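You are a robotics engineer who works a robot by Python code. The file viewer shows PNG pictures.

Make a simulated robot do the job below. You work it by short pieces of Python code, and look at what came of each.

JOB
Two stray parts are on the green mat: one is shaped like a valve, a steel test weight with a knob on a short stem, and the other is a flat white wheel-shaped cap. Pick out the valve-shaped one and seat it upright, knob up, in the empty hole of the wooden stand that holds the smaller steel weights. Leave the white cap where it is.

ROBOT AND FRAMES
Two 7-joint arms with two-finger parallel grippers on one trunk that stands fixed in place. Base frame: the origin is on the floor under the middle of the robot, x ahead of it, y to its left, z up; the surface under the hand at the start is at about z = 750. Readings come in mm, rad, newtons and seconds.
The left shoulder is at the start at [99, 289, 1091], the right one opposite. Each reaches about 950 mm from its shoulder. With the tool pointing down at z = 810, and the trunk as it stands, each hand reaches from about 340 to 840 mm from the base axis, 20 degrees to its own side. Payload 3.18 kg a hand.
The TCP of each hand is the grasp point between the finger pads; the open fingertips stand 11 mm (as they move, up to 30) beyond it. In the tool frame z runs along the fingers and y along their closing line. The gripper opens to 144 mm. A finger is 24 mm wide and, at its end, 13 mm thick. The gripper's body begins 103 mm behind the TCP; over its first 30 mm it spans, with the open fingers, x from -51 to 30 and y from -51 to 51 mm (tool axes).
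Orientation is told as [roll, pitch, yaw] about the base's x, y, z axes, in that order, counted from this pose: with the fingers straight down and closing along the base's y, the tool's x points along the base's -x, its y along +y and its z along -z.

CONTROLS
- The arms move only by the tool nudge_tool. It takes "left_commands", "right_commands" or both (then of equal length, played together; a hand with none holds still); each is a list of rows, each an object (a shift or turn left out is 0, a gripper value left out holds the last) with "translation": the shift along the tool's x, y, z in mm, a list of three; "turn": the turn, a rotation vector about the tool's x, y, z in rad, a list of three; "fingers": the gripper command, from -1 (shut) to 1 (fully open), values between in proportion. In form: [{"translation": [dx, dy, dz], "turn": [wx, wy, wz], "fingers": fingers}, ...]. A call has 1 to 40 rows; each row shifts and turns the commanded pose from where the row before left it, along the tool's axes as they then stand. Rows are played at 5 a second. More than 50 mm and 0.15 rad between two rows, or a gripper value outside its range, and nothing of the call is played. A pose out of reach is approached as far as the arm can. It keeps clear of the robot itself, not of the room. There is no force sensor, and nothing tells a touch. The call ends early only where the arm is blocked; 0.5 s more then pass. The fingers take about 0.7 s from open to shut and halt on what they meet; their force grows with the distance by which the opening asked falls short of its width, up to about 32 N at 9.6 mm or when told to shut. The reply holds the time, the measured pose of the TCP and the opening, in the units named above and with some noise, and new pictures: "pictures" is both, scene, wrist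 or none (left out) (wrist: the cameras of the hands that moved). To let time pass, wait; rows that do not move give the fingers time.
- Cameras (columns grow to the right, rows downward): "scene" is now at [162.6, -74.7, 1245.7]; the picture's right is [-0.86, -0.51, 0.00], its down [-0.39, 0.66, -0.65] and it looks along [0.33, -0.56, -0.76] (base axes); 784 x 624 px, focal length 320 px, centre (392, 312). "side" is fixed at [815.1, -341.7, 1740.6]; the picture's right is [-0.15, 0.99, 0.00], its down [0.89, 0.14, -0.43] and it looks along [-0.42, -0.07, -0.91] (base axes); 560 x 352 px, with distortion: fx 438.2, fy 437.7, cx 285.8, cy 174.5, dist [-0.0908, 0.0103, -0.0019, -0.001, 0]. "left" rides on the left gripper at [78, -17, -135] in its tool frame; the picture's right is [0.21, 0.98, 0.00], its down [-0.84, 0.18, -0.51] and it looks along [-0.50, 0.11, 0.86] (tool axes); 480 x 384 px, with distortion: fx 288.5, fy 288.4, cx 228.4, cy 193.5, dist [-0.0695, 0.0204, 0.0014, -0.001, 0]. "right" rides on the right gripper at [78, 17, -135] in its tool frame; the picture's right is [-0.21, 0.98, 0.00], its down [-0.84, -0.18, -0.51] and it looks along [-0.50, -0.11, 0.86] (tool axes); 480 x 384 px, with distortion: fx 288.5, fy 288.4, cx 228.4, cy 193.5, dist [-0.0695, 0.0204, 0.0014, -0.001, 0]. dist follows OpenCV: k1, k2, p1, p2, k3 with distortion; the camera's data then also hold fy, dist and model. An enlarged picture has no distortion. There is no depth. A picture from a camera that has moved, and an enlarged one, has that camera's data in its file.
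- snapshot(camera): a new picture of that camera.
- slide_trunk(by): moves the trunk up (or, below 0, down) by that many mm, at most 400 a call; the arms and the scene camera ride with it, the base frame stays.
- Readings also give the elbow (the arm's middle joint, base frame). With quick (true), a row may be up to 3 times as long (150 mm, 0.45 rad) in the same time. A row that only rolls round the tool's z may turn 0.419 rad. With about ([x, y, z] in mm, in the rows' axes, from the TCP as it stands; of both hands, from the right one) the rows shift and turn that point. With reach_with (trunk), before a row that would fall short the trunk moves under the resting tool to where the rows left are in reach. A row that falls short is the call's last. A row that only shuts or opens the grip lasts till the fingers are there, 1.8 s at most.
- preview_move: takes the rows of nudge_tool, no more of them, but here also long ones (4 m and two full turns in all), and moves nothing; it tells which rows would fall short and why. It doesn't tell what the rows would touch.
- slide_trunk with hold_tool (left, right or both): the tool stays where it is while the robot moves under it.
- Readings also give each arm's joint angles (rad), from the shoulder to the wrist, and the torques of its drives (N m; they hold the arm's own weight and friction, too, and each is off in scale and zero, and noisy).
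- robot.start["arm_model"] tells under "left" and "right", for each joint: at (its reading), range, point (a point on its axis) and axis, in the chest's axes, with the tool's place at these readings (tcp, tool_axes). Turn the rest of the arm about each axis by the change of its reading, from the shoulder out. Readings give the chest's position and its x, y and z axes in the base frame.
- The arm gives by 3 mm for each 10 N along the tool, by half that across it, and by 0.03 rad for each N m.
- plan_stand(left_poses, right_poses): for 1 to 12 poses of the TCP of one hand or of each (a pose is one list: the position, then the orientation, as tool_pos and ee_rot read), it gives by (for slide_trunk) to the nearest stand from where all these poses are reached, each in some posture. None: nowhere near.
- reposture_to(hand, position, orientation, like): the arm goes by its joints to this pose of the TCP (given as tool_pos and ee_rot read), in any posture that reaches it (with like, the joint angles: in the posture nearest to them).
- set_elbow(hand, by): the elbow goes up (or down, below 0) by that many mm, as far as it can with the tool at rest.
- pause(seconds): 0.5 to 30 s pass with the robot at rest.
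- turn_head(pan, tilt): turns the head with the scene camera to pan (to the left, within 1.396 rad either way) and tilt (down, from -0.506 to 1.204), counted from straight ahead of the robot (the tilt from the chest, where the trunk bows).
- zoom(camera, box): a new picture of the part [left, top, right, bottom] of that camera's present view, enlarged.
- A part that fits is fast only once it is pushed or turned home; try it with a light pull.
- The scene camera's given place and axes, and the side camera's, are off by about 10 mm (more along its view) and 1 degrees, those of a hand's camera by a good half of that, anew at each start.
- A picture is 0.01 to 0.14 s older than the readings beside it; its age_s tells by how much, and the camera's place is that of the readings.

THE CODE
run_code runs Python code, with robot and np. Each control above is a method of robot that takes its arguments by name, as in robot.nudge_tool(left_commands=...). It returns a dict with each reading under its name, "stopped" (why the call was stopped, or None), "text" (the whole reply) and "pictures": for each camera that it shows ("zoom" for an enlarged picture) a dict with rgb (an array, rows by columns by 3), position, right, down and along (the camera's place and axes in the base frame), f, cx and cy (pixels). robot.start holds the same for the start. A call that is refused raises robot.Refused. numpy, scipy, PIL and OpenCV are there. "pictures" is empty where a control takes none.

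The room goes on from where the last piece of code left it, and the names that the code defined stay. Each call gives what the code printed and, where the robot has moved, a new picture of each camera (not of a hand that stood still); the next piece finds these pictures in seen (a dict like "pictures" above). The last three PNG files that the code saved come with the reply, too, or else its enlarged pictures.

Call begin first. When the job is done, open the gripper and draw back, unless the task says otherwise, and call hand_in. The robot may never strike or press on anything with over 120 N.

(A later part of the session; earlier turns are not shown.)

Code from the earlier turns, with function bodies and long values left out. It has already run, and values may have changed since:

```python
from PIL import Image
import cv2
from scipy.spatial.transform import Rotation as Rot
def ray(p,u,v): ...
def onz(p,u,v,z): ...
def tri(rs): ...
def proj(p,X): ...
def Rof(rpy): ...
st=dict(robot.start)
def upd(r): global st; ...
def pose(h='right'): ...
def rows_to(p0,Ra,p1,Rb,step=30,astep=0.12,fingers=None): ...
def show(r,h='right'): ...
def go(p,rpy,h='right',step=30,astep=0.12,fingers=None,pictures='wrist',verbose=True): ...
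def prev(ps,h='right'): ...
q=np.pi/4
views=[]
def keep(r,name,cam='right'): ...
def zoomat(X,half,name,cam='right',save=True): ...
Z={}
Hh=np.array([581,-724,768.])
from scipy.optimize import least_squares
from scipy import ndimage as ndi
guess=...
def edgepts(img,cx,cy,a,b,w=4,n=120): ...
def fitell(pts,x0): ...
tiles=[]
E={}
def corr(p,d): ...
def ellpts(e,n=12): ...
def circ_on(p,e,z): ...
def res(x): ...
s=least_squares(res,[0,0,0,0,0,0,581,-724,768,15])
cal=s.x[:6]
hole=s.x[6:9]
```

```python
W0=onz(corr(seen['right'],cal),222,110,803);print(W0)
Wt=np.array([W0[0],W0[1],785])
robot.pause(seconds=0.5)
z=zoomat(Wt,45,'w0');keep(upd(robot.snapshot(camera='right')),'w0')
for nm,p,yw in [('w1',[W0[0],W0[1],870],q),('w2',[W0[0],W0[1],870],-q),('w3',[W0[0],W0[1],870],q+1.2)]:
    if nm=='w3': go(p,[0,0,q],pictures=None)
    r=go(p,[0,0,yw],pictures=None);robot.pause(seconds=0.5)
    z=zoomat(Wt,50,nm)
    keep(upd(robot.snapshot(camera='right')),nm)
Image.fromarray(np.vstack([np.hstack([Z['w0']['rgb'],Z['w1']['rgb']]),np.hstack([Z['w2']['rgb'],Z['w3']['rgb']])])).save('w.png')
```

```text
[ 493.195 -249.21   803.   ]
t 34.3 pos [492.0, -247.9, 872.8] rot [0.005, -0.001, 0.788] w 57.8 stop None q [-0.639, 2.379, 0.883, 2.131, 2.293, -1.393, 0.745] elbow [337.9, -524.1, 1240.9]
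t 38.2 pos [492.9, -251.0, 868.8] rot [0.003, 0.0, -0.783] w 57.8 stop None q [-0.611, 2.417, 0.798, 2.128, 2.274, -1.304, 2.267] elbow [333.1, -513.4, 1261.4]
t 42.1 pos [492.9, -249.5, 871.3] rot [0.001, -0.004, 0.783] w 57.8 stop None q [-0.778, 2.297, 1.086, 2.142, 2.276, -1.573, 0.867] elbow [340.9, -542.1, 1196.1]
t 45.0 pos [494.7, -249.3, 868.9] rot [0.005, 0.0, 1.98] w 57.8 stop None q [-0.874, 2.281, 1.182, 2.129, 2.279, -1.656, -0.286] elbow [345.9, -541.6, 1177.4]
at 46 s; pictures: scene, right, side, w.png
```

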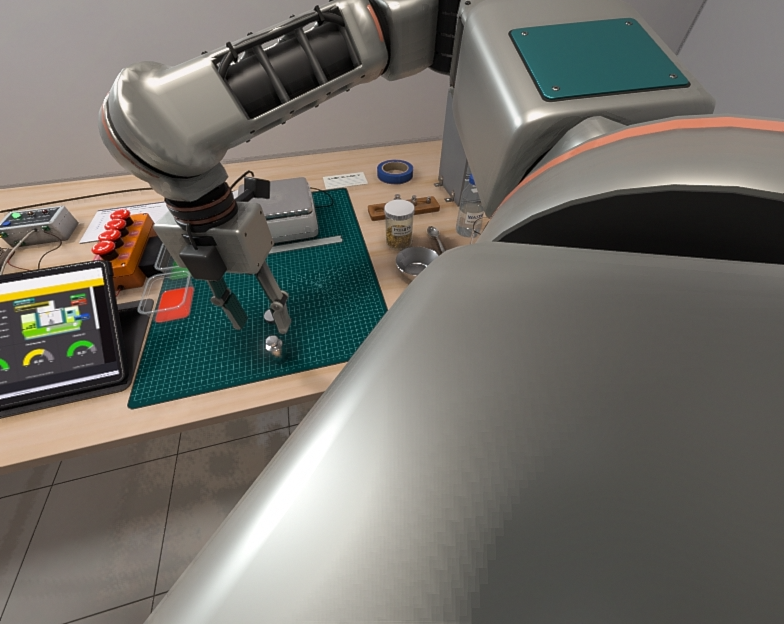

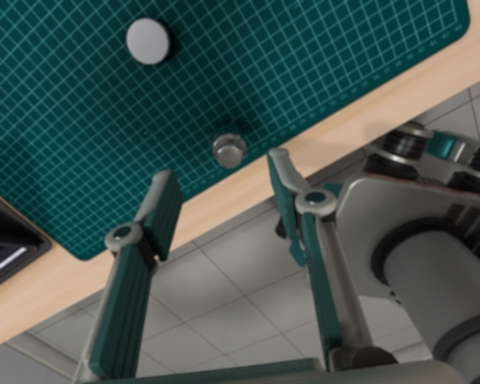

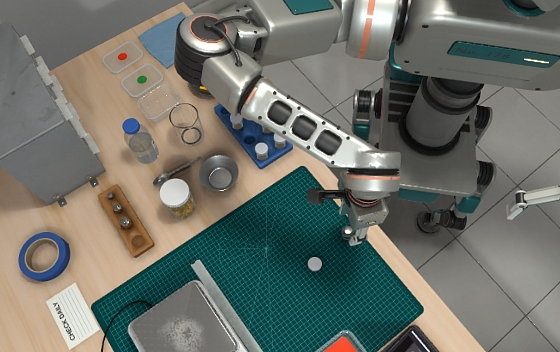

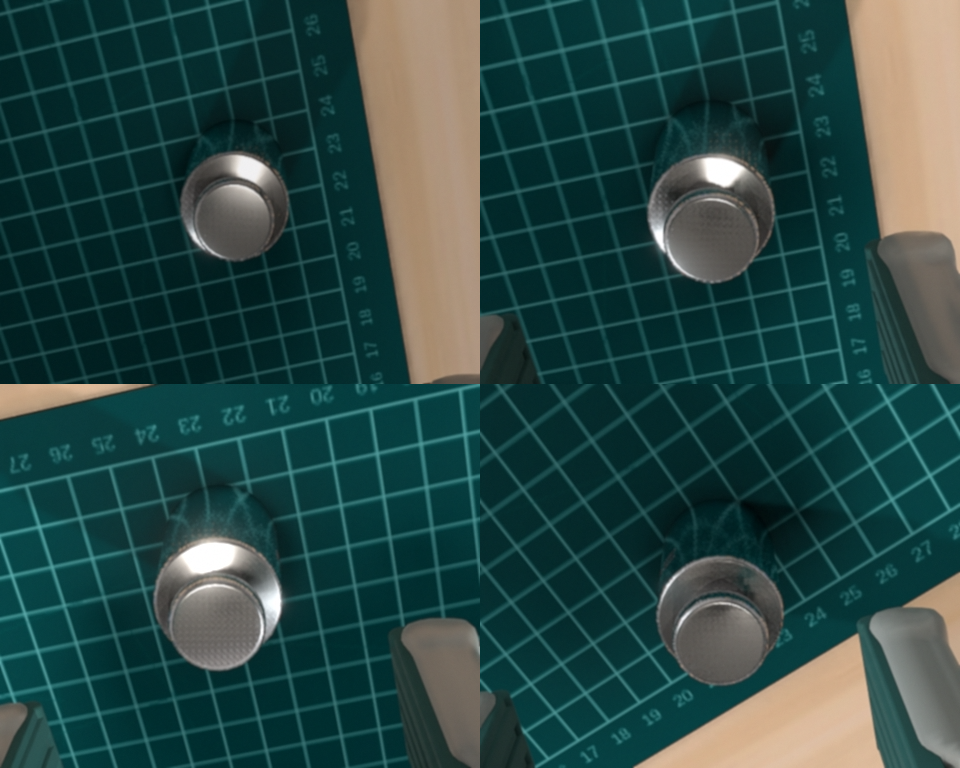

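```python
V={v['name']:v for v in views}
def rect(p,org,ang,z,U,Vv):
    ex=np.array([np.cos(ang),np.sin(ang),0]);ey=np.array([-np.sin(ang),np.cos(ang),0])
    uu,vv=np.meshgrid(U,Vv)
    P=np.array([org[0],org[1],z])+uu[...,None]*ex+vv[...,None]*ey
    px=proj(p,P.reshape(-1,3)).reshape(uu.shape+(2,)).astype(np.float32)
    return cv2.remap(p['rgb'],px[...,0],px[...,1],cv2.INTER_CUBIC)
U=np.arange(-200,200,1.0)
ims=[rect(corr(V[k],cal),W0,np.pi/4,752,U,U) for k in ['w0','w1','w2','w3']]
for im in ims:
    g=im[150:250,130:230,1].astype(float);g-=ndi.gaussian_filter(g,3)
    F=np.abs(np.fft.fftshift(np.fft.fft2(g*np.outer(np.hanning(100),np.hanning(100)),(2048,2048))))
    f=(np.arange(2048)-1024)/2048;fx,fy=np.meshgrid(f,f)
    for m in [(fx>0.08)&(fx<0.12)&(abs(fy)<0.04),(fy>0.08)&(fy<0.12)&(abs(fx)<0.04)]:
        i=np.argmax(F*m);print(1/np.hypot(fx.flat[i],fy.flat[i]),np.degrees(np.arctan2(fy.flat[i],fx.flat[i])))
Image.fromarray(np.vstack([np.hstack(ims[:2]),np.hstack(ims[2:])])).save('rect.png')
```

```text
9.893604360117656 0.27678905217775984
9.614599643468766 90.53797273011227
9.751938697615634 0.5456575934157205
9.614917511246334 90.26899229369648
9.990243902439024 0.0
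9.987273709448615 81.86989764584403
9.891873145249471 1.1070270456807774
9.65994750211024 89.45948981286934
at 46 s; pictures: rect.png
```

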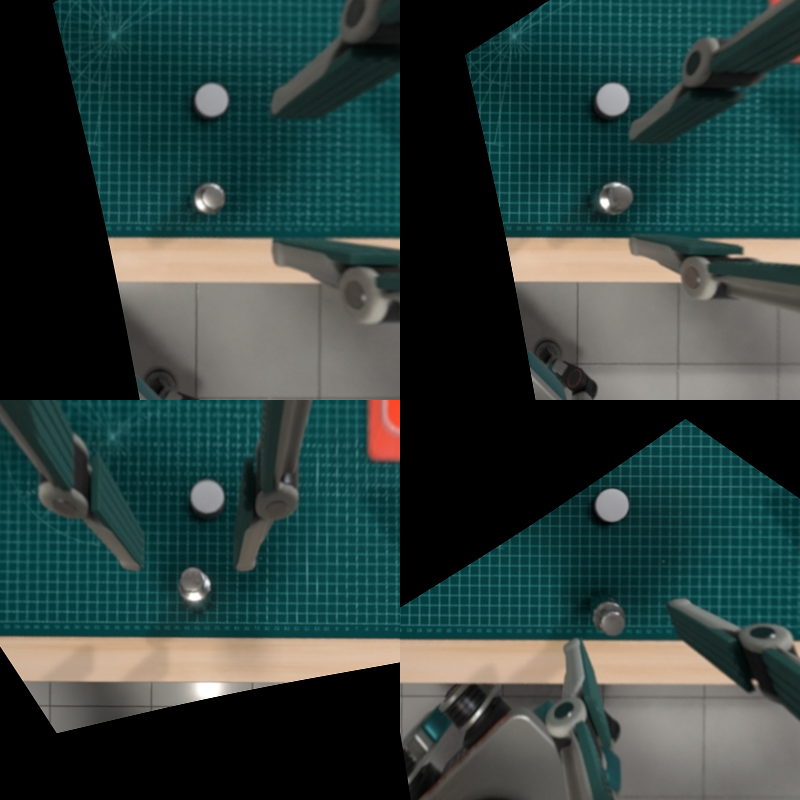

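```python
ang=np.pi/4+np.radians(0.3)
ex=np.array([np.cos(ang),np.sin(ang),0]);ey=np.array([-np.sin(ang),np.cos(ang),0])
def gridobs(p,calx,pu,pv,zm=752):
    pc=corr(p,calx)
    Uu=np.arange(-150,150,.5);Vv=np.arange(-200,26,.5)
    im=rect(pc,W0,ang,zm,Uu,Vv).astype(float)
    g=im[...,1];hp=g-ndi.gaussian_filter(g,6)
    teal=(im[...,1]>im[...,0]+12)&(im[...,2]>im[...,0]+10)
    obs=[]
    n=60;w=np.outer(np.hanning(n),np.hanning(n))
    for i in range(0,len(Vv)-n+1,28):
        for j in range(0,len(Uu)-n+1,28):
            if teal[i:i+n,j:j+n].mean()<0.99: continue
            h=hp[i:i+n,j:j+n]*w;uu,vv=np.meshgrid(Uu[j:j+n],Vv[i:i+n])
            cu=(h*np.exp(-2j*np.pi*uu/pu)).sum();cv_=(h*np.exp(-2j*np.pi*vv/pv)).sum()
            nr=np.sqrt((hp[i:i+n,j:j+n]**2*w).sum()*w.sum())
            if min(abs(cu),abs(cv_))/nr<0.25: continue
            u0,v0=uu.mean(),vv.mean()
            px=proj(pc,np.array([W0[0],W0[1],zm])+u0*ex+v0*ey)[0]
            obs.append((px[0],px[1],u0,v0,np.angle(cu)/2/np.pi,np.angle(cv_)/2/np.pi))
    return np.array(obs)
pu,pv=9.85,9.62
G={k:gridobs(V[k],cal,pu,pv) for k in ['w0','w1','w2','w3']}
for k,o in G.items(): print(k,len(o),np.percentile(o[:,4],[0,10,50,90,100]),np.percentile(o[:,5],[0,10,50,90,100]))
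# weight shoulder / knob ellipses
gw={'w0':((234.5,206,54,55),(232.5,221,37,38)),'w1':((231,217,63,62),(231.5,238,47,44)),'w2':((217.5,216,64,62),(217.5,242,47,44)),'w3':((240.5,233,64,61),(241.5,257,47,44))}
tiles=[]
for k,gs in gw.items():
    im=Z[k]['rgb'];x0,y0=int(gs[0][0]-100),int(gs[0][1]-130)
    t=cv2.resize(np.clip(im[y0:y0+220,x0:x0+200]*1.4,0,255).astype(np.uint8),None,fx=2.5,fy=2.5,interpolation=cv2.INTER_CUBIC)
    for g in gs:
        for u,v in ellpts(np.r_[g,0],36): cv2.circle(t,(int(round((u-x0+.5)*2.5-.5)),int(round((v-y0+.5)*2.5-.5))),1,(255,0,0),-1)
    tiles.append(t)
Image.fromarray(np.vstack([np.hstack(tiles[:2]),np.hstack(tiles[2:])])).save('w.png')
```

```text
w0 199 [0.021 0.053 0.161 0.27  0.34 ] [-0.493 -0.282  0.003  0.388  0.48 ]
w1 165 [0.059 0.102 0.147 0.227 0.303] [-0.367 -0.303 -0.083  0.299  0.392]
w2 149 [-0.491  0.18   0.315  0.434  0.499] [-0.286 -0.253 -0.024  0.26   0.322]
w3 128 [-0.153 -0.106  0.017  0.227  0.309] [-0.498 -0.45  -0.287  0.452  0.499]
at 46 s; pictures: w.png
```

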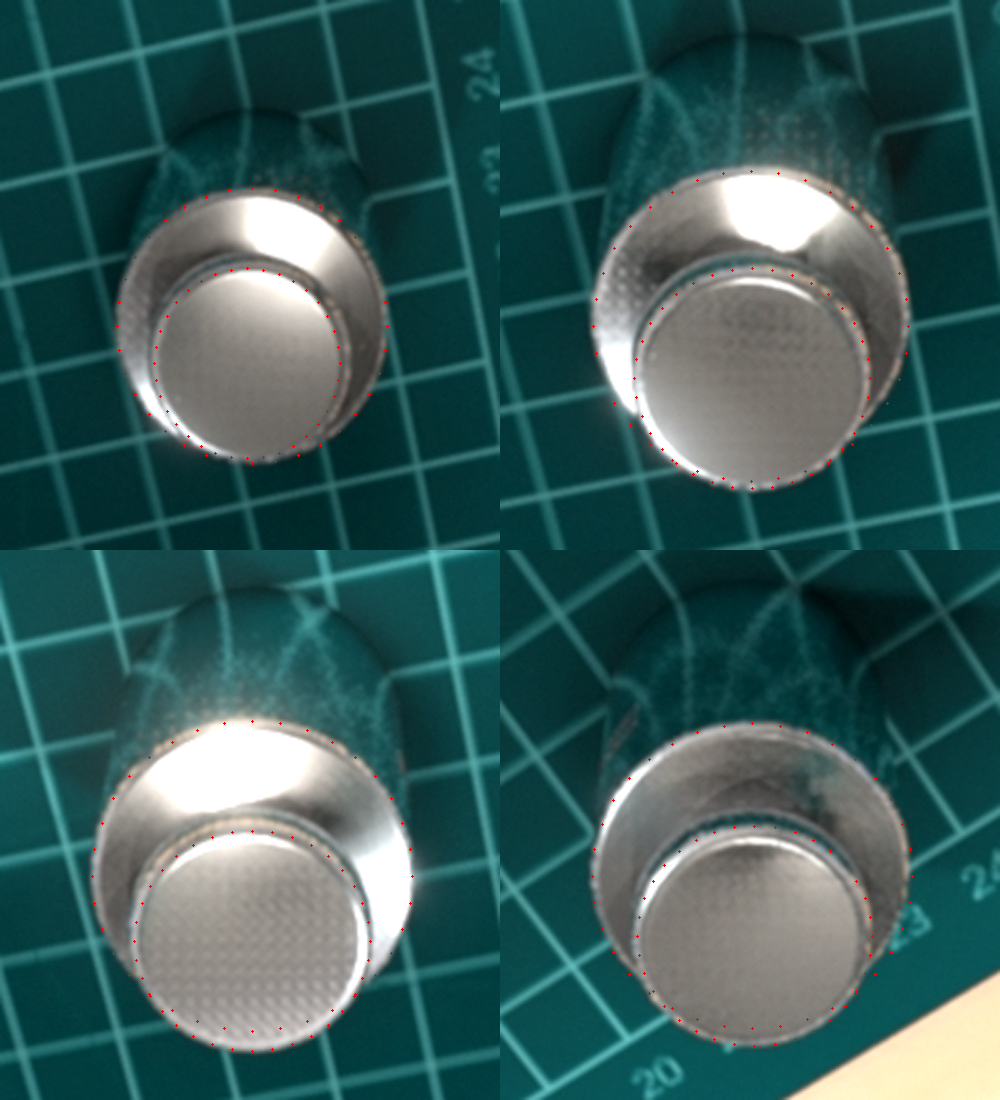

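```python
def rays(p,px):
    K=np.array([[p['f'],0,p['cx']],[0,p.get('fy',p['f']),p['cy']],[0,0,1]])
    xy=cv2.undistortPoints(np.array(px,float).reshape(-1,1,2),K,np.array(p.get('dist',np.zeros(5)),float))[:,0]
    return xy[:,:1]*p['right']+xy[:,1:]*p['down']+p['along']
def onzs(p,px,z):
    d=rays(p,px);return p['position']+d*((z-p['position'][2])/d[:,2])[:,None]
def circ_on(p,e,z):
    P=onzs(p,ellpts(e),z)[:,:2]
    A=np.c_[2*P,np.ones(len(P))];s=np.linalg.lstsq(A,(P**2).sum(1),rcond=None)[0]
    return s[:2],np.sqrt(s[2]+s[:2]@s[:2])
wk=['w0','w1','w2','w3']
def res2(x,rad):
    c6=x[:6];out=[]
    for k,(e,_) in E.items():
        c_,r_=circ_on(corr(Z[k],c6),e,x[8]);out+=list((c_-x[6:8])/0.6)+[(r_-x[9])/0.08]
    zm,a_,p1,p2,o1,o2=x[10:16];wx,wy,zs,rs,zk,rk=x[16:22]
    e1=np.array([np.cos(a_),np.sin(a_)]);e2=np.array([-e1[1],e1[0]])
    for i,k in enumerate(wk):
        dv=x[22+6*i:28+6*i];d=c6+dv
        o=G[k];o=o[np.hypot(o[:,2],o[:,3])<rad]
        P=onzs(corr(V[k],d),o[:,:2],zm)[:,:2]-W0[:2]
        r1=(P@e1-o1)/p1-(o[:,2]/pu+o[:,4]);r2=(P@e2-o2)/p2-(o[:,3]/pv+o[:,5])
        out+=list(((r1+.5)%1-.5)*10/0.3)+list(((r2+.5)%1-.5)*10/0.3)
        for g,zz,rr in [(gw[k][0],zs,rs),(gw[k][1],zk,rk)]:
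            c_,r_=circ_on(corr(Z[k],d),np.r_[g,0],zz);out+=list((c_-[wx,wy])/0.3)+[(r_-rr)/0.2]
        out+=list(dv[:3]/0.6)+list(dv[3:]/0.002)
    return np.r_[out,c6[:3]/4,c6[3:]/0.008]
x=np.r_[cal,hole,14.2,752,ang,pu,pv,-1.5,2.5,W0[:2],790,13,803,9,np.zeros(24)]
o=G['w1'];m=np.hypot(o[:,2],o[:,3])<50;x[14]=-np.median(o[m,4])*pu;x[15]=-np.median(o[m,5])*pv
for rad in [50,80,120,300]:
    s2=least_squares(res2,x,args=(rad,),loss='soft_l1',x_scale='jac');x=s2.x
    print(rad,np.sqrt(np.mean(s2.fun**2)),x[:22])
print(np.sqrt(np.diag(np.linalg.inv(s2.jac.T@s2.jac)))[:22]);print(x[22:].reshape(4,6))
```

```text
50 0.4274244644696438 [   0.987   -4.636   -2.029   -0.009    0.009   -0.001  577.372 -724.669
  769.283   14.455  753.033    0.794    9.945    9.94    -2.563    3.7
  490.672 -249.041  795.015   13.151  807.078    9.092]
80 0.3453880531414057 [   1.462   -5.084   -2.055   -0.01     0.007   -0.001  577.363 -724.667
  768.912   14.473  752.649    0.793    9.955    9.94    -2.538    3.618
  490.712 -249.028  794.508   13.179  806.562    9.115]
120 0.31859078724163903 [   1.907   -5.089   -2.038   -0.01     0.006   -0.001  577.363 -724.667
  768.978   14.469  752.842    0.793    9.948    9.935   -2.565    3.668
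  490.651 -248.968  794.644   13.173  806.68     9.111]
300 0.3564537250164703 [   2.174   -4.9     -2.01    -0.009    0.005   -0.001  577.366 -724.667
  769.264   14.455  753.333    0.793    9.931    9.929   -2.643    3.753
  490.565 -248.935  795.074   13.151  807.078    9.095]
[0.721 2.693 4.412 0.001 0.004 0.007 0.229 0.26  5.67  0.123 5.645 0.008
 0.078 0.078 0.409 0.393 0.445 0.405 5.555 0.161 5.513 0.16 ]
[[-0.015 -0.163  0.228  0.     0.001  0.   ]
 [ 0.289  0.399 -0.694 -0.001  0.001  0.001]
 [ 0.14  -0.015  0.111 -0.001  0.    -0.   ]
 [ 0.079 -0.367  0.042  0.001  0.001 -0.   ]]
at 46 s; pictures: none, as the robot has not moved
```

```python
cal=x[:6].copy();hole=x[6:9].copy();W=x[16:18].copy();zm=x[10]
r=go([W[0],W[1],870],[0,0,q],pictures=None)
r=go([W[0],W[1],835],[0,0,q],step=15,pictures=None);upd(robot.pause(seconds=0.5))
r=go([W[0],W[1],835],[0,0,q],step=15,pictures=None);upd(robot.pause(seconds=0.5))
z=zoomat(np.r_[W,800],65,'g0');print(z['tcp'],z['rpy'])
zs=robot.zoom(camera='scene',box=[225,290,325,375])
```

```text
t 48.2 pos [491.1, -248.3, 870.6] rot [-0.002, -0.001, 0.791] w 57.8 stop None q [-0.649, 2.346, 0.946, 2.155, 2.29, -1.459, 0.799] elbow [337.6, -533.6, 1227.5]
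t 49.3 pos [491.5, -249.9, 834.9] rot [-0.001, 0.002, 0.781] w 57.8 stop None q [-0.763, 2.365, 0.908, 2.145, 2.162, -1.372, 0.805] elbow [347.5, -526.6, 1211.9]
t 50.4 pos [489.0, -248.2, 834.6] rot [-0.001, 0.001, 0.788] w 57.8 stop None q [-0.764, 2.367, 0.908, 2.147, 2.159, -1.37, 0.801] elbow [348.4, -524.3, 1212.2]
[ 489.  -248.1  834.5] [-0.001 -0.001  0.789]
at 51 s; pictures: scene, right, side, 094_zoom.png, 095_zoom.png
```

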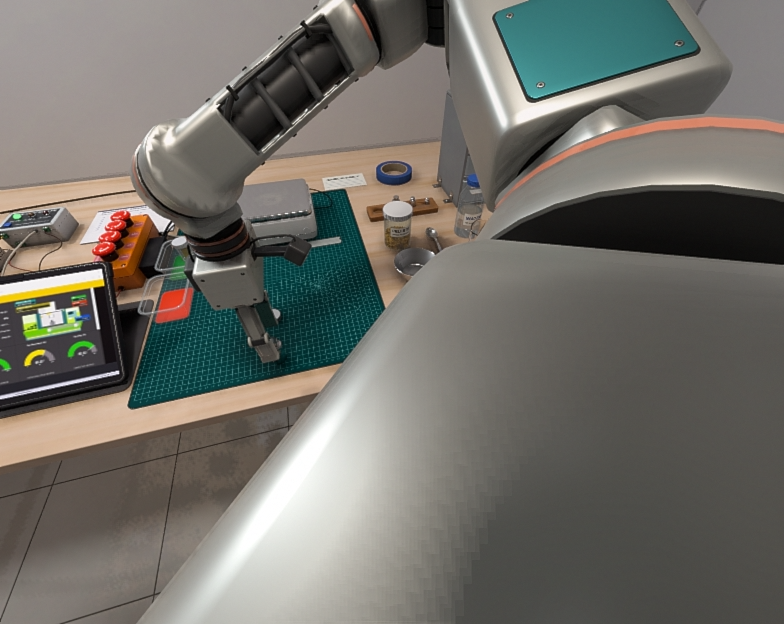

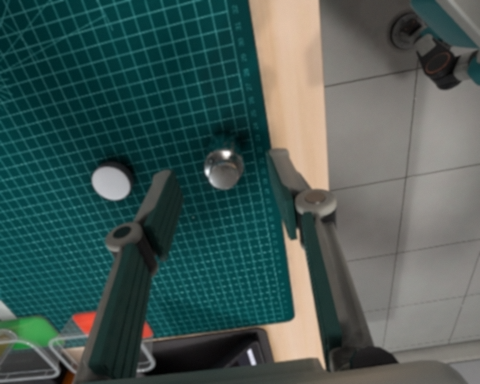

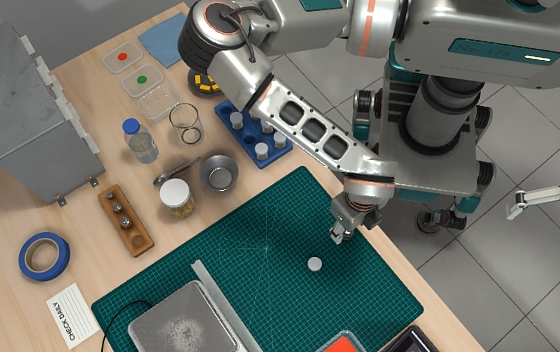

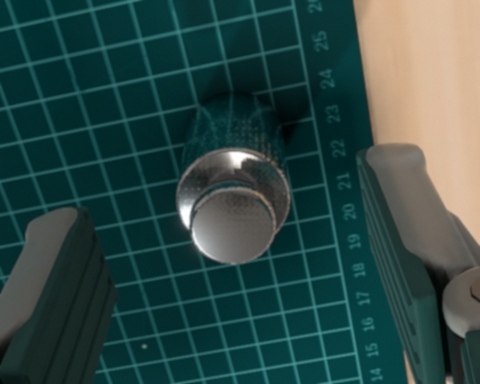

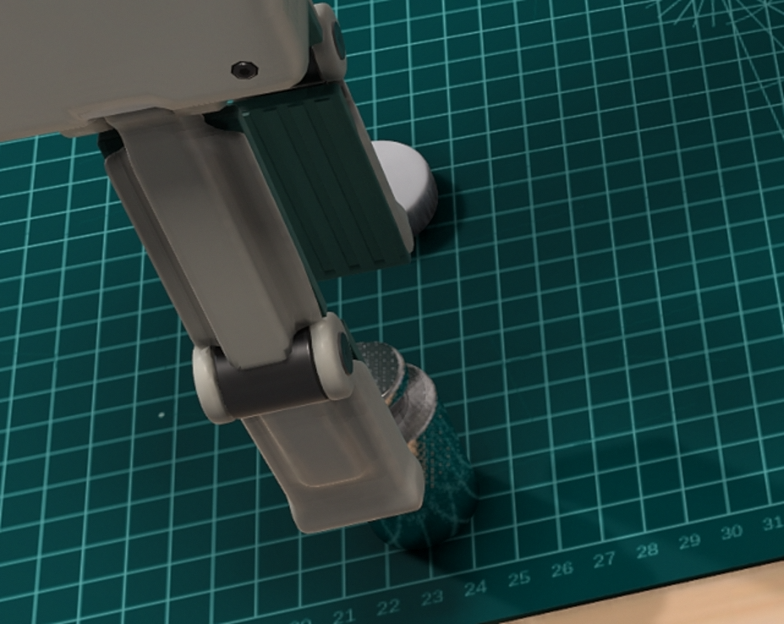

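```python
zc_=corr(Z['g0'],cal);T=Z['g0']['tcp'];Rt=Rof(Z['g0']['rpy'])
def intool(p,px,zt,T,Rt):
    d=rays(p,px)@Rt;o=Rt.T@(p['position']-T)
    return o+d*((zt-o[2])/d[:,2])[:,None]
for zt in [20,24,28,32]:
    P=intool(zc_,[(358,151),(88,209),(117,295),(367,235)],zt,T,Rt);print(zt,P[:,:2].ravel(),P[0,1]-P[1,1])
print('shoulder',circ_on(zc_,np.array([233.5,200,57,52,0]),x[18]),'knob',circ_on(zc_,np.array([234,226,42,38,0]),x[20]))
```

```text
20 [ 13.657  27.956  12.488 -27.932  -8.801 -28.03   -5.396  27.195] 55.88772187566764
24 [ 11.905  28.188  10.705 -29.144 -11.133 -29.244  -7.64   27.407] 57.331531033823396
28 [ 10.152  28.419   8.923 -30.356 -13.466 -30.459  -9.885  27.619] 58.77534019197914
32 [  8.4    28.651   7.141 -31.568 -15.798 -31.674 -12.129  27.831] 60.2191493501349
shoulder (array([ 490.445, -247.587]), np.float64(13.149882345726887)) knob (array([ 490.483, -247.3  ]), np.float64(9.225309701130504))
at 51 s; pictures: none, as the robot has not moved
```

```python
def rel(d,n=1,h='right',fingers=None,turn=None,pictures=None,wait=0.5):
    _,R=pose(h)
    row={'translation':(R.T@np.array(d,float)/n).tolist()}
    if turn is not None: row['turn']=(R.T@np.array(turn,float)/n).tolist()
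    if fingers is not None: row['fingers']=fingers
    kw={h+'_commands':[row]*n}
    if pictures: kw['pictures']=pictures
    r=upd(robot.nudge_tool(**kw))
    if r['stopped']: print('STOP',r['stopped'])
    if wait: r=upd(robot.pause(seconds=wait))
    print('pos',r[h+'_tool_pos'],'rot',r[h+'_ee_rot'],'w',r[h+'_gripper_width'],'tq',r[h+'_joint torques'])
    return r
rel([0.7,0.4,-33],n=5)
z=zoomat(np.r_[W,790],65,'g1');print(z['tcp'],z['rpy'])
```

```text
pos [490.5, -248.4, 801.5] rot [-0.001, 0.001, 0.789] w 57.8 tq [17.58, 2.12, 9.18, -0.26, 0.0, -0.03, -0.07]
[ 490.5 -248.4  801.5] [-0.001  0.001  0.789]
at 53 s; pictures: scene, right, side, 100_zoom.png
```

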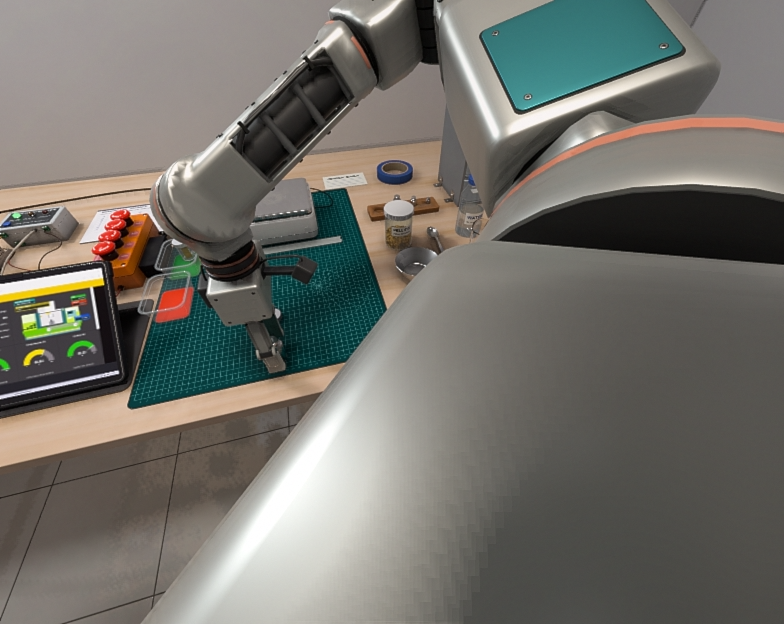

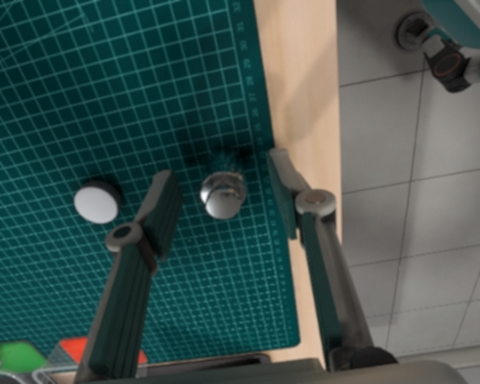

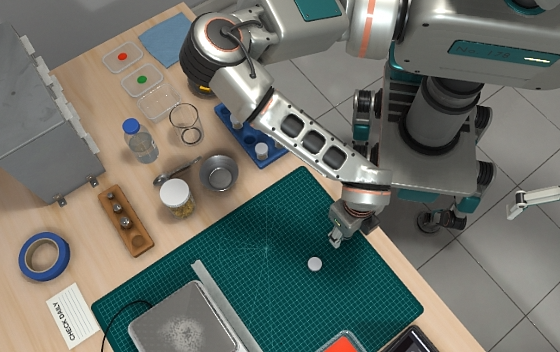

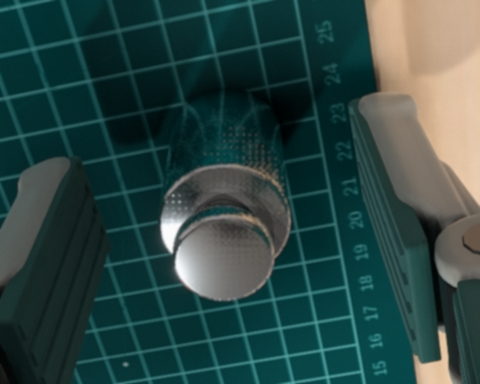

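```python
zc_=corr(Z['g1'],cal)
print('shoulder',circ_on(zc_,np.array([226,222,65,57,0]),x[18]),'knob',circ_on(zc_,np.array([224,257,49,43,0]),x[20]))
r=upd(robot.nudge_tool(right_commands=[{'fingers':f} for f in (-0.35,-0.48,-0.56,-0.6,-0.64,-0.68,-0.74,-0.85,-1,-1)]));show(r)
upd(robot.pause(seconds=0.5))
z=zoomat(np.r_[W,790],65,'g2');print(z['tcp'],z['rpy'],st['right_gripper_width'])
```

```text
shoulder (array([ 490.7  , -248.615]), np.float64(12.8645882710619)) knob (array([ 490.924, -248.73 ]), np.float64(9.219973317698589))
t 56.2 pos [490.7, -248.1, 801.7] rot [-0.001, -0.001, 0.789] w 26.1 stop None q [-0.824, 2.372, 0.894, 2.149, 2.068, -1.323, 0.815] elbow [359.9, -522.0, 1194.9]
[ 490.7 -248.1  801.7] [-0.001 -0.001  0.789] 26.1
at 57 s; pictures: scene, right, side, 105_zoom.png
```

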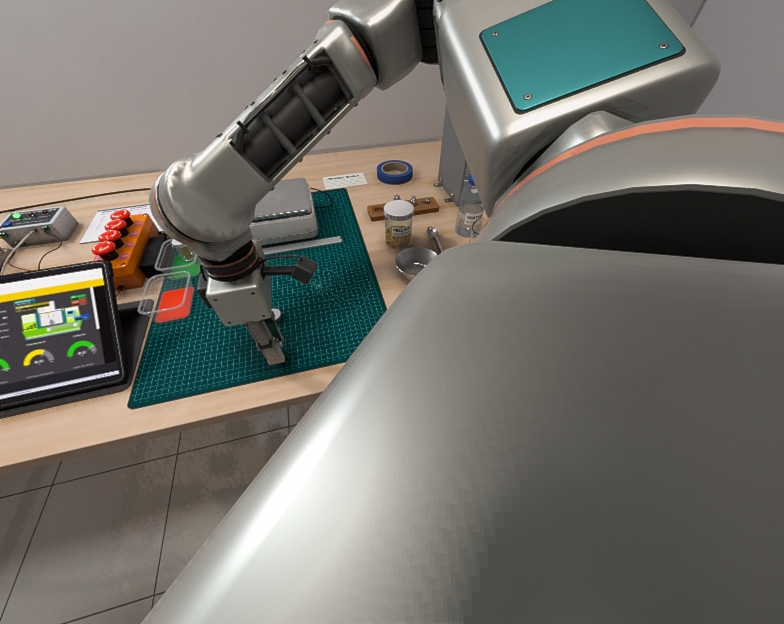

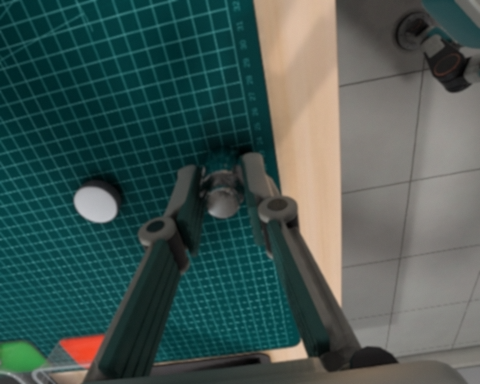

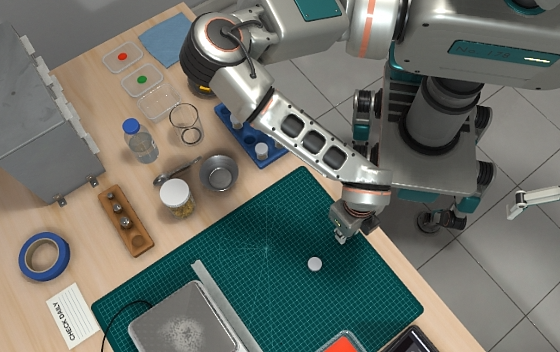

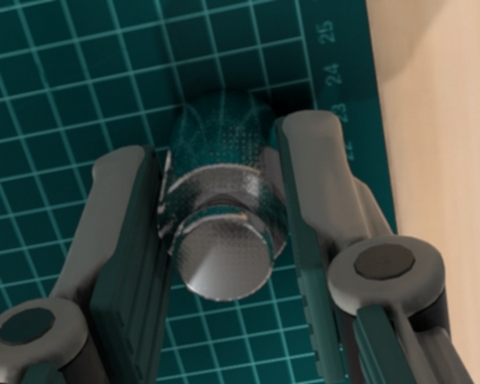

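```python
Tg=Z['g2']['tcp'].copy();Rg=Rof(Z['g2']['rpy'])
base_tool=Rg.T@(np.array([490.7,-248.6,zm])-Tg);print(base_tool)
def inhand(name,half=65):
    T,R=pose();return zoomat(T+R@(Rg.T@(np.r_[W,790]-Tg)),half,name)
rel([0,0,30],n=4,wait=0)
rel([0,0,110],n=5)
z=inhand('g3');print(z['cx'],z['cy'],Z['g2']['cx'],Z['g2']['cy'])
```

```text
[ 0.403 -0.304 48.367]
pos [489.9, -248.5, 831.5] rot [-0.001, -0.001, 0.789] w 26.1 tq [17.96, 2.45, 9.58, -1.2, -0.01, 0.03, -0.04]
pos [490.0, -249.3, 940.8] rot [-0.001, -0.001, 0.789] w 26.1 tq [16.53, 3.95, 9.74, -2.95, -0.11, 0.11, -0.01]
242.3 238.1 240.9 229.3
at 60 s; pictures: scene, right, side, 111_zoom.png
```

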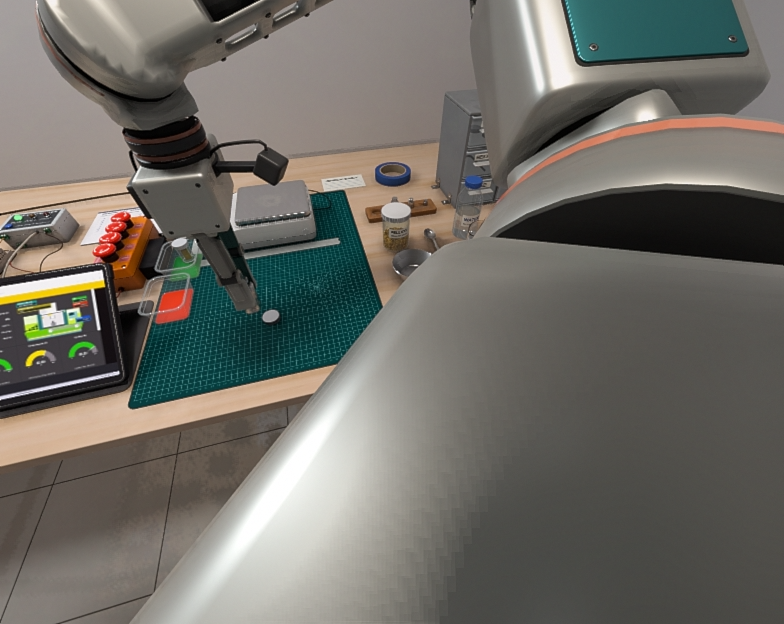

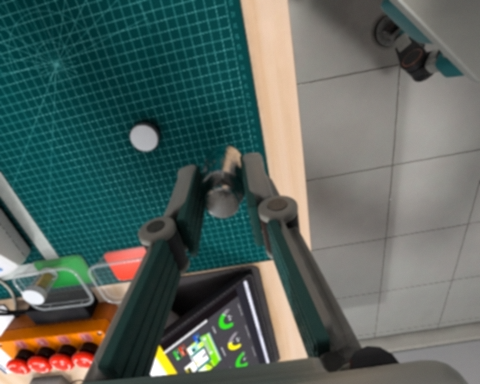

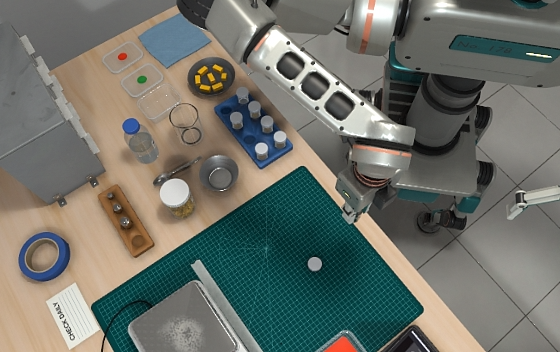

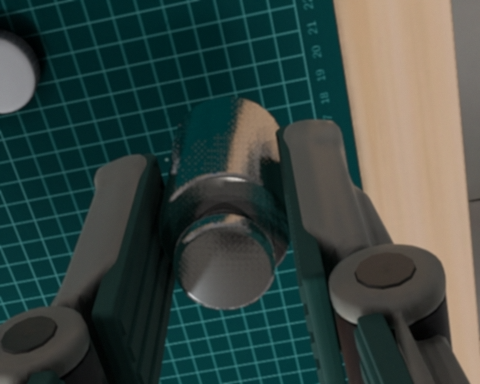

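```python
r=go([hole[0],hole[1],940],[0,0,q],step=25,pictures=None)
r=go([hole[0],hole[1],885],[0,0,q],step=15,pictures=None);upd(robot.pause(seconds=0.6))
z=zoomat(np.r_[hole[:2],790],50,'p0');print(z['tcp'],z['rpy'])
def circle3(c,r,n=48):
    a_=np.linspace(0,2*np.pi,n,endpoint=False);return np.array(c)+np.stack([r*np.cos(a_),r*np.sin(a_),0*a_],1)
def overlay(name,hc=None,sc=2):
    z=Z[name];pc=corr(z,cal);T=z['tcp'];R=Rof(z['rpy'])
    im=cv2.resize(np.clip(z['rgb']*1.5,0,255).astype(np.uint8),None,fx=sc,fy=sc,interpolation=cv2.INTER_CUBIC)
    def dr(P,col):
        for u,v in proj(pc,P): cv2.circle(im,(int(round((u+.5)*sc-.5)),int(round((v+.5)*sc-.5))),1,col,-1)
    dr(circle3(hole if hc is None else hc,14.46),(0,255,0))
    dr(T+circle3(base_tool,13.15)@R.T,(255,0,0))
    dr(T+circle3(base_tool-[0,0,53.8],9.1)@R.T,(255,255,0))
    Image.fromarray(im).save('ov_'+name+'.png')
    print('base at',T+R@base_tool)
overlay('p0')
```

```text
t 64.8 pos [576.9, -722.3, 940.4] rot [-0.001, -0.003, 0.788] w 26.1 stop None q [-0.723, 2.026, 0.848, 0.939, 2.501, -1.936, -0.429] elbow [260.4, -604.9, 1176.2]
t 66.3 pos [577.9, -726.6, 886.3] rot [-0.001, 0.001, 0.783] w 26.1 stop None q [-0.885, 1.991, 0.932, 0.958, 2.41, -1.808, -0.475] elbow [260.6, -610.3, 1151.9]
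[ 577.9 -726.8  886. ] [-0.001  0.001  0.783]
base at [ 577.828 -727.368  837.634]
at 67 s; pictures: scene, right, side, ov_p0.png
```

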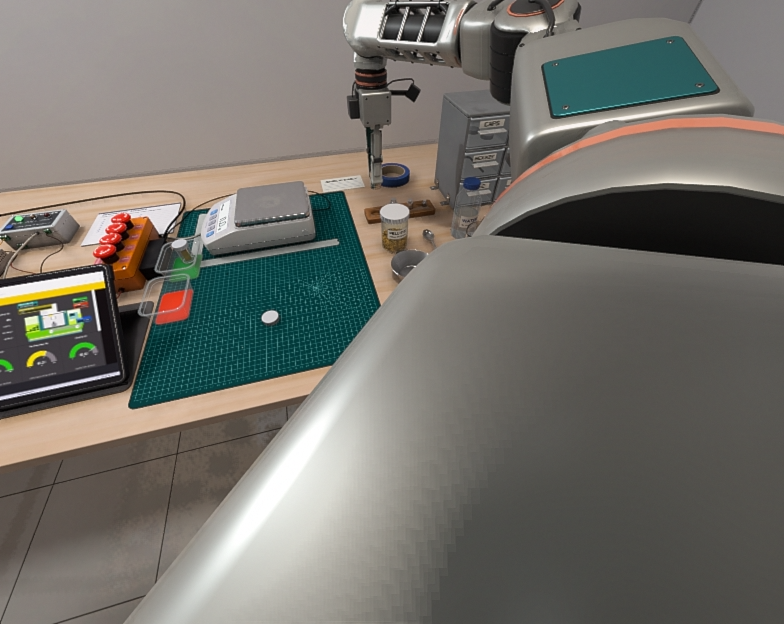

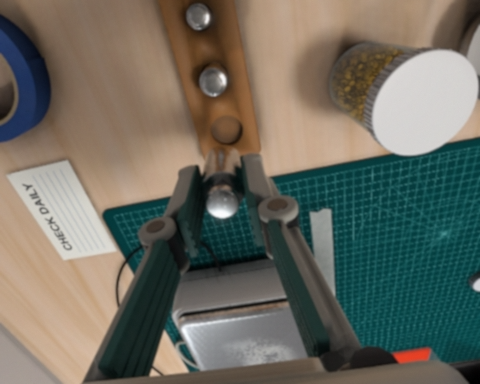

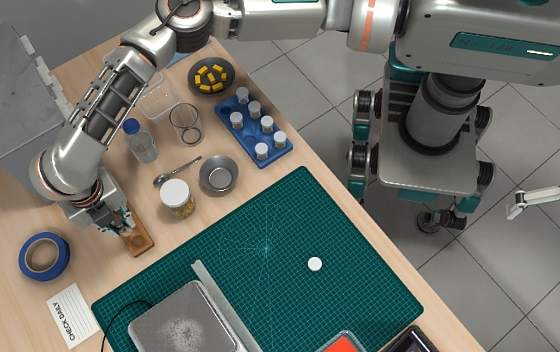

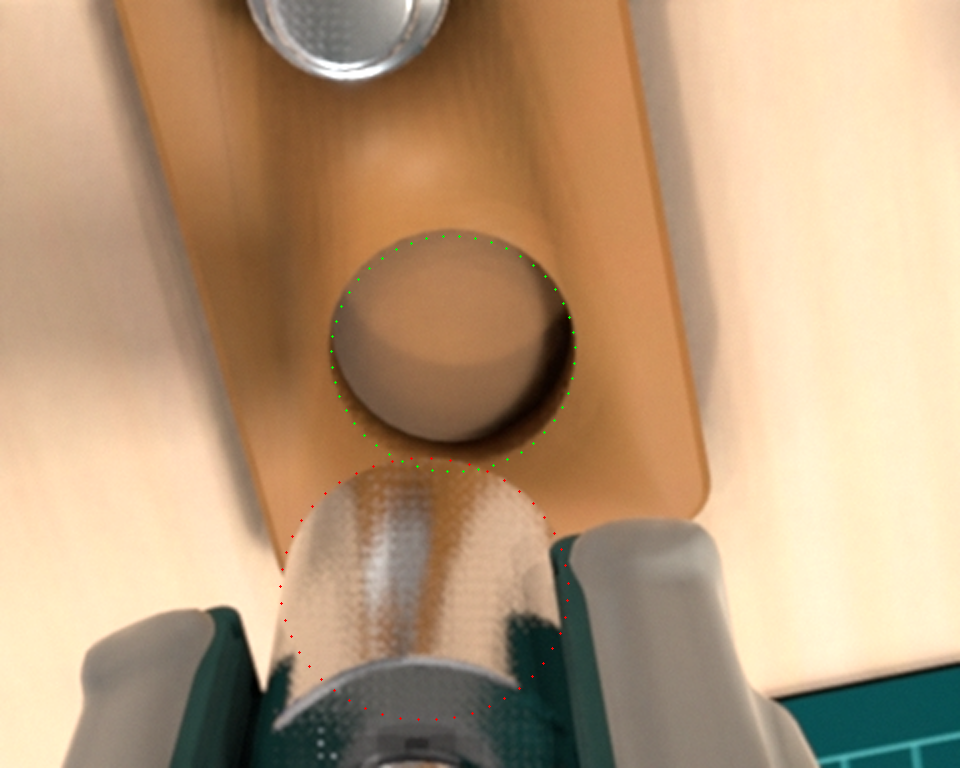

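```python
def fithole(name,start=None):
    z=Z[name];pc=corr(z,cal);T=z['tcp'];R=Rof(z['rpy'])
    g=ndi.gaussian_filter(z['rgb'].astype(float),(1,1,0));L=np.log(g[...,0]+5)
    # mask out the held weight
    hull=np.vstack([proj(pc,T+circle3(base_tool-[0,0,h],14.2)@R.T) for h in (0,42)])
    m=np.zeros(L.shape,np.uint8);cv2.fillConvexPoly(m,cv2.convexHull(hull.astype(np.int32)),1)
    best=None;c0=hole[:2] if start is None else start
    for dx in np.arange(-3,3.01,.15):
        for dy in np.arange(-3,3.01,.15):
            c=np.r_[c0+[dx,dy],hole[2]]
            pi=proj(pc,circle3(c,14.46-.3,60));po=proj(pc,circle3(c,14.46+.3,60))
            ok=ndi.map_coordinates(m,pi[:,::-1].T,order=0)==0
            dd=ndi.map_coordinates(L,po[:,::-1].T,order=1)-ndi.map_coordinates(L,pi[:,::-1].T,order=1)
            sc=np.clip(dd,-.1,.2)[ok].sum()
            if best is None or sc>best[0]: best=(sc,c,ok.sum())
    b=T+R@base_tool
    print(name,'hole',best[1],'n',best[2],'base',b,'offset',best[1]-b)
    overlay(name,best[1])
    return best[1]-b
off=fithole('p0')
rel([off[0],off[1],-42],n=6,wait=0.6)
z=zoomat(np.r_[hole[:2],780],50,'p1');off=fithole('p1')
```

```text
p0 hole [ 576.766 -725.267  769.264] n 52 base [ 577.828 -727.368  837.634] offset [ -1.062   2.101 -68.37 ]
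base at [ 577.828 -727.368  837.634]
pos [576.1, -723.6, 843.5] rot [-0.001, 0.001, 0.783] w 26.1 tq [17.58, 8.05, 9.08, -2.1, -0.04, -0.06, -0.01]
p1 hole [ 577.216 -726.017  769.264] n 35 base [ 576.028 -724.168  795.134] offset [  1.188  -1.849 -25.87 ]
base at [ 576.028 -724.168  795.134]
at 69 s; pictures: scene, right, side, ov_p0.png, ov_p1.png
```

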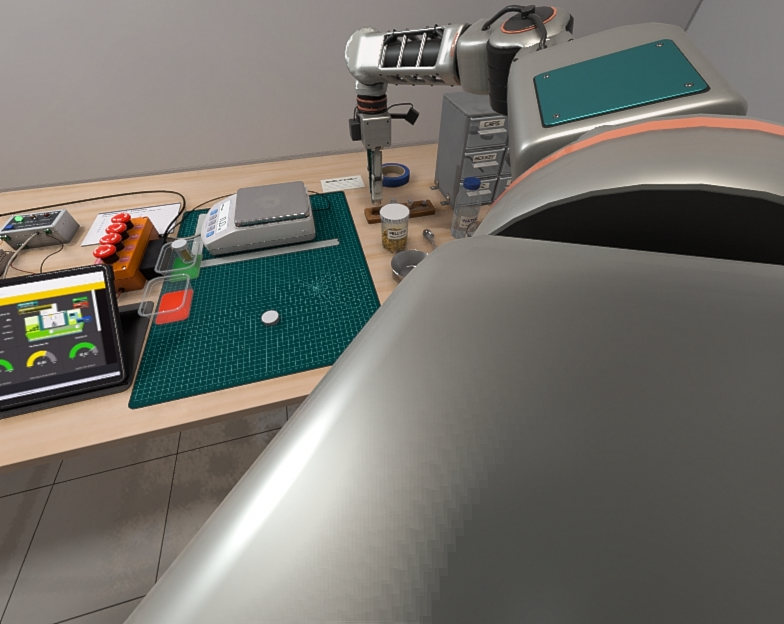

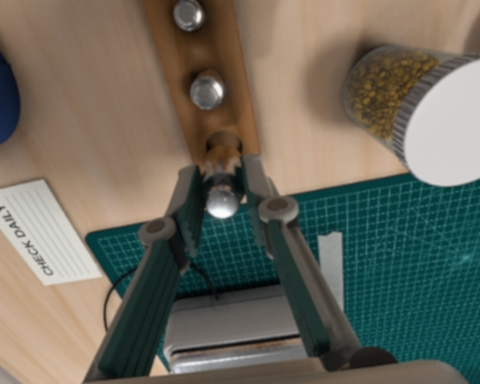

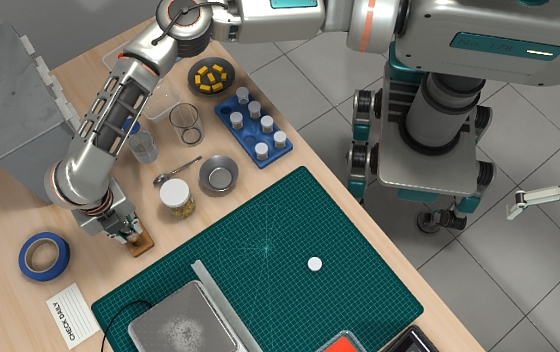

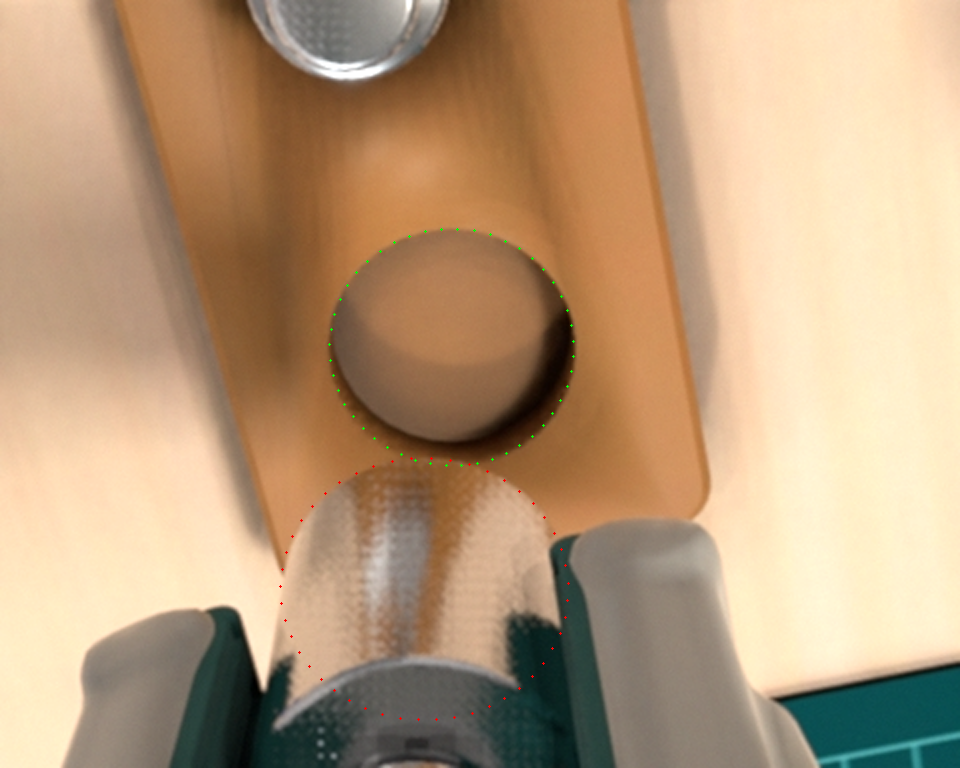

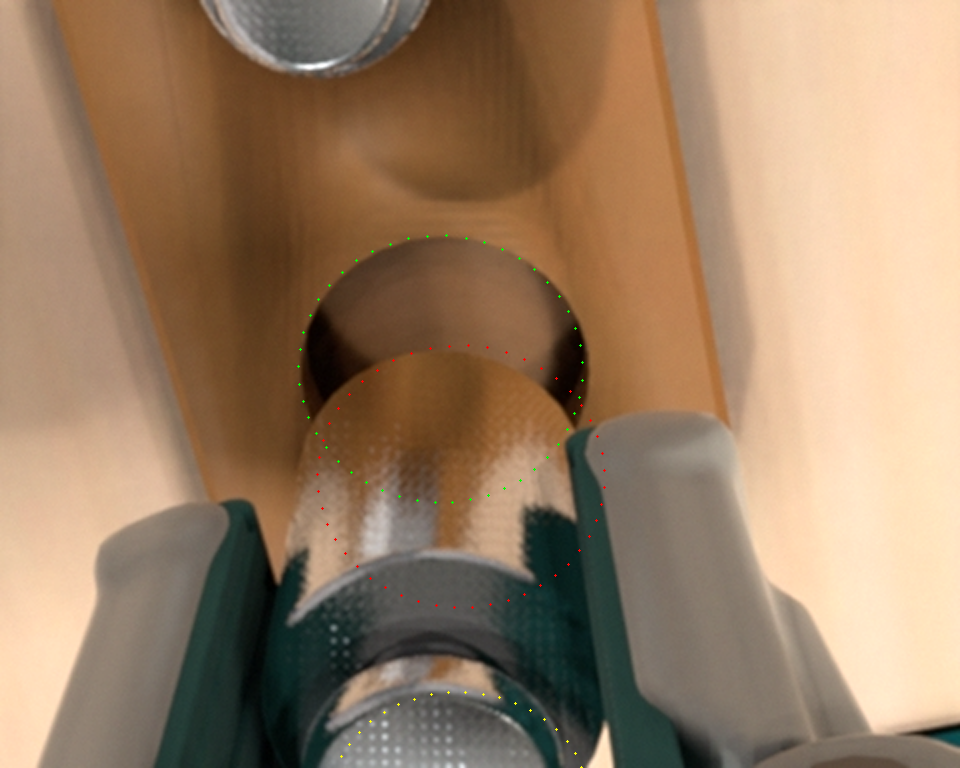

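```python
def camRT(name):
    pc=corr(Z[name],cal);return np.stack([pc['right'],pc['down'],pc['along']],1),pc['position']
for k in ['g1','g2','g3','p0','p1']:
    Rc,pc_=camRT(k);T=Z[k]['tcp'];R=Rof(Z[k]['rpy'])
    print(k,Rc.T@(T+R@base_tool-pc_),Rc.T@R[:,2], R.T@(Z[k]['position']-T))
Rc,pc_=camRT('g1');base_cam=Rc.T@(np.array([490.75,-248.65,zm])-pc_);up_cam=Rc.T@np.array([0,0,1.]);print(base_cam,up_cam)
def wcirc(name,h,r):
    Rc,pc_=camRT(name);b=pc_+Rc@base_cam;u=Rc@up_cam
    e1=np.cross(u,[1,0,0]);e1/=np.linalg.norm(e1);e2=np.cross(u,e1);a_=np.linspace(0,2*np.pi,48,endpoint=False)[:,None]
    return b+u*h+r*(np.cos(a_)*e1+np.sin(a_)*e2)
def overlay(name,hc=None,sc=2):
    z=Z[name];pc=corr(z,cal)
    im=cv2.resize(np.clip(z['rgb']*1.5,0,255).astype(np.uint8),None,fx=sc,fy=sc,interpolation=cv2.INTER_CUBIC)
    def dr(P,col):
        for u,v in proj(pc,P): cv2.circle(im,(int(round((u+.5)*sc-.5)),int(round((v+.5)*sc-.5))),1,col,-1)
    if hc is not None: dr(circle3(hc,14.46),(0,255,0))
    dr(wcirc(name,0,13.1),(255,0,0));dr(wcirc(name,41.7,13.1),(0,255,255));dr(wcirc(name,53.8,9.1),(255,255,0))
    Image.fromarray(im).save('ov_'+name+'.png')
def fithole(name):
    z=Z[name];pc=corr(z,cal)
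    g=ndi.gaussian_filter(z['rgb'].astype(float),(1,1,0));L=np.log(g[...,0]+5)
    hull=np.vstack([proj(pc,wcirc(name,h,13.6)) for h in (0,42)])
    m=np.zeros(L.shape,np.uint8);cv2.fillConvexPoly(m,cv2.convexHull(hull.astype(np.int32)),1)
    best=None
    for dx in np.arange(-3,3.01,.15):
        for dy in np.arange(-3,3.01,.15):
            c=np.r_[hole[:2]+[dx,dy],hole[2]]
            pi=proj(pc,circle3(c,14.46-.3,60));po=proj(pc,circle3(c,14.46+.3,60))
            ok=ndi.map_coordinates(m,pi[:,::-1].T,order=0)==0
            dd=ndi.map_coordinates(L,po[:,::-1].T,order=1)-ndi.map_coordinates(L,pi[:,::-1].T,order=1)
            sc=np.clip(dd,-.1,.2)[ok].sum()
            if best is None or sc>best[0]: best=(sc,c,ok.sum())
    b=wcirc(name,0,0)[0]
    print(name,'hole',best[1],'n',best[2],'base',b,'offset',best[1]-b)
    overlay(name,best[1])
    return best[1]-b
overlay('g2')
off=fithole('p0');off=fithole('p1')
```

```text
g1 [ -2.796 -22.308 200.502] [-0.002 -0.515  0.857] [  77.648   15.912 -135.738]
g2 [ -2.821 -22.266 200.546] [-0.002 -0.514  0.858] [  77.376   15.912 -135.893]
g3 [ -3.206 -24.345 201.125] [-0.005 -0.515  0.857] [  76.315   15.695 -137.292]
p0 [ -3.617 -21.23  199.483] [-0.004 -0.516  0.857] [  78.028   16.862 -134.239]
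p1 [ -1.652 -21.877 200.716] [-0.004 -0.517  0.856] [  78.731   14.879 -135.536]
[ -2.706 -21.827 200.558] [ 0.001  0.514 -0.858]
p0 hole [ 576.766 -725.267  769.264] n 52 base [ 577.367 -726.578  836.407] offset [ -0.602   1.311 -67.143]
p1 hole [ 577.066 -725.567  769.264] n 36 base [ 576.569 -725.075  795.292] offset [  0.497  -0.492 -26.027]
at 69 s; pictures: ov_g2.png, ov_p0.png, ov_p1.png
```

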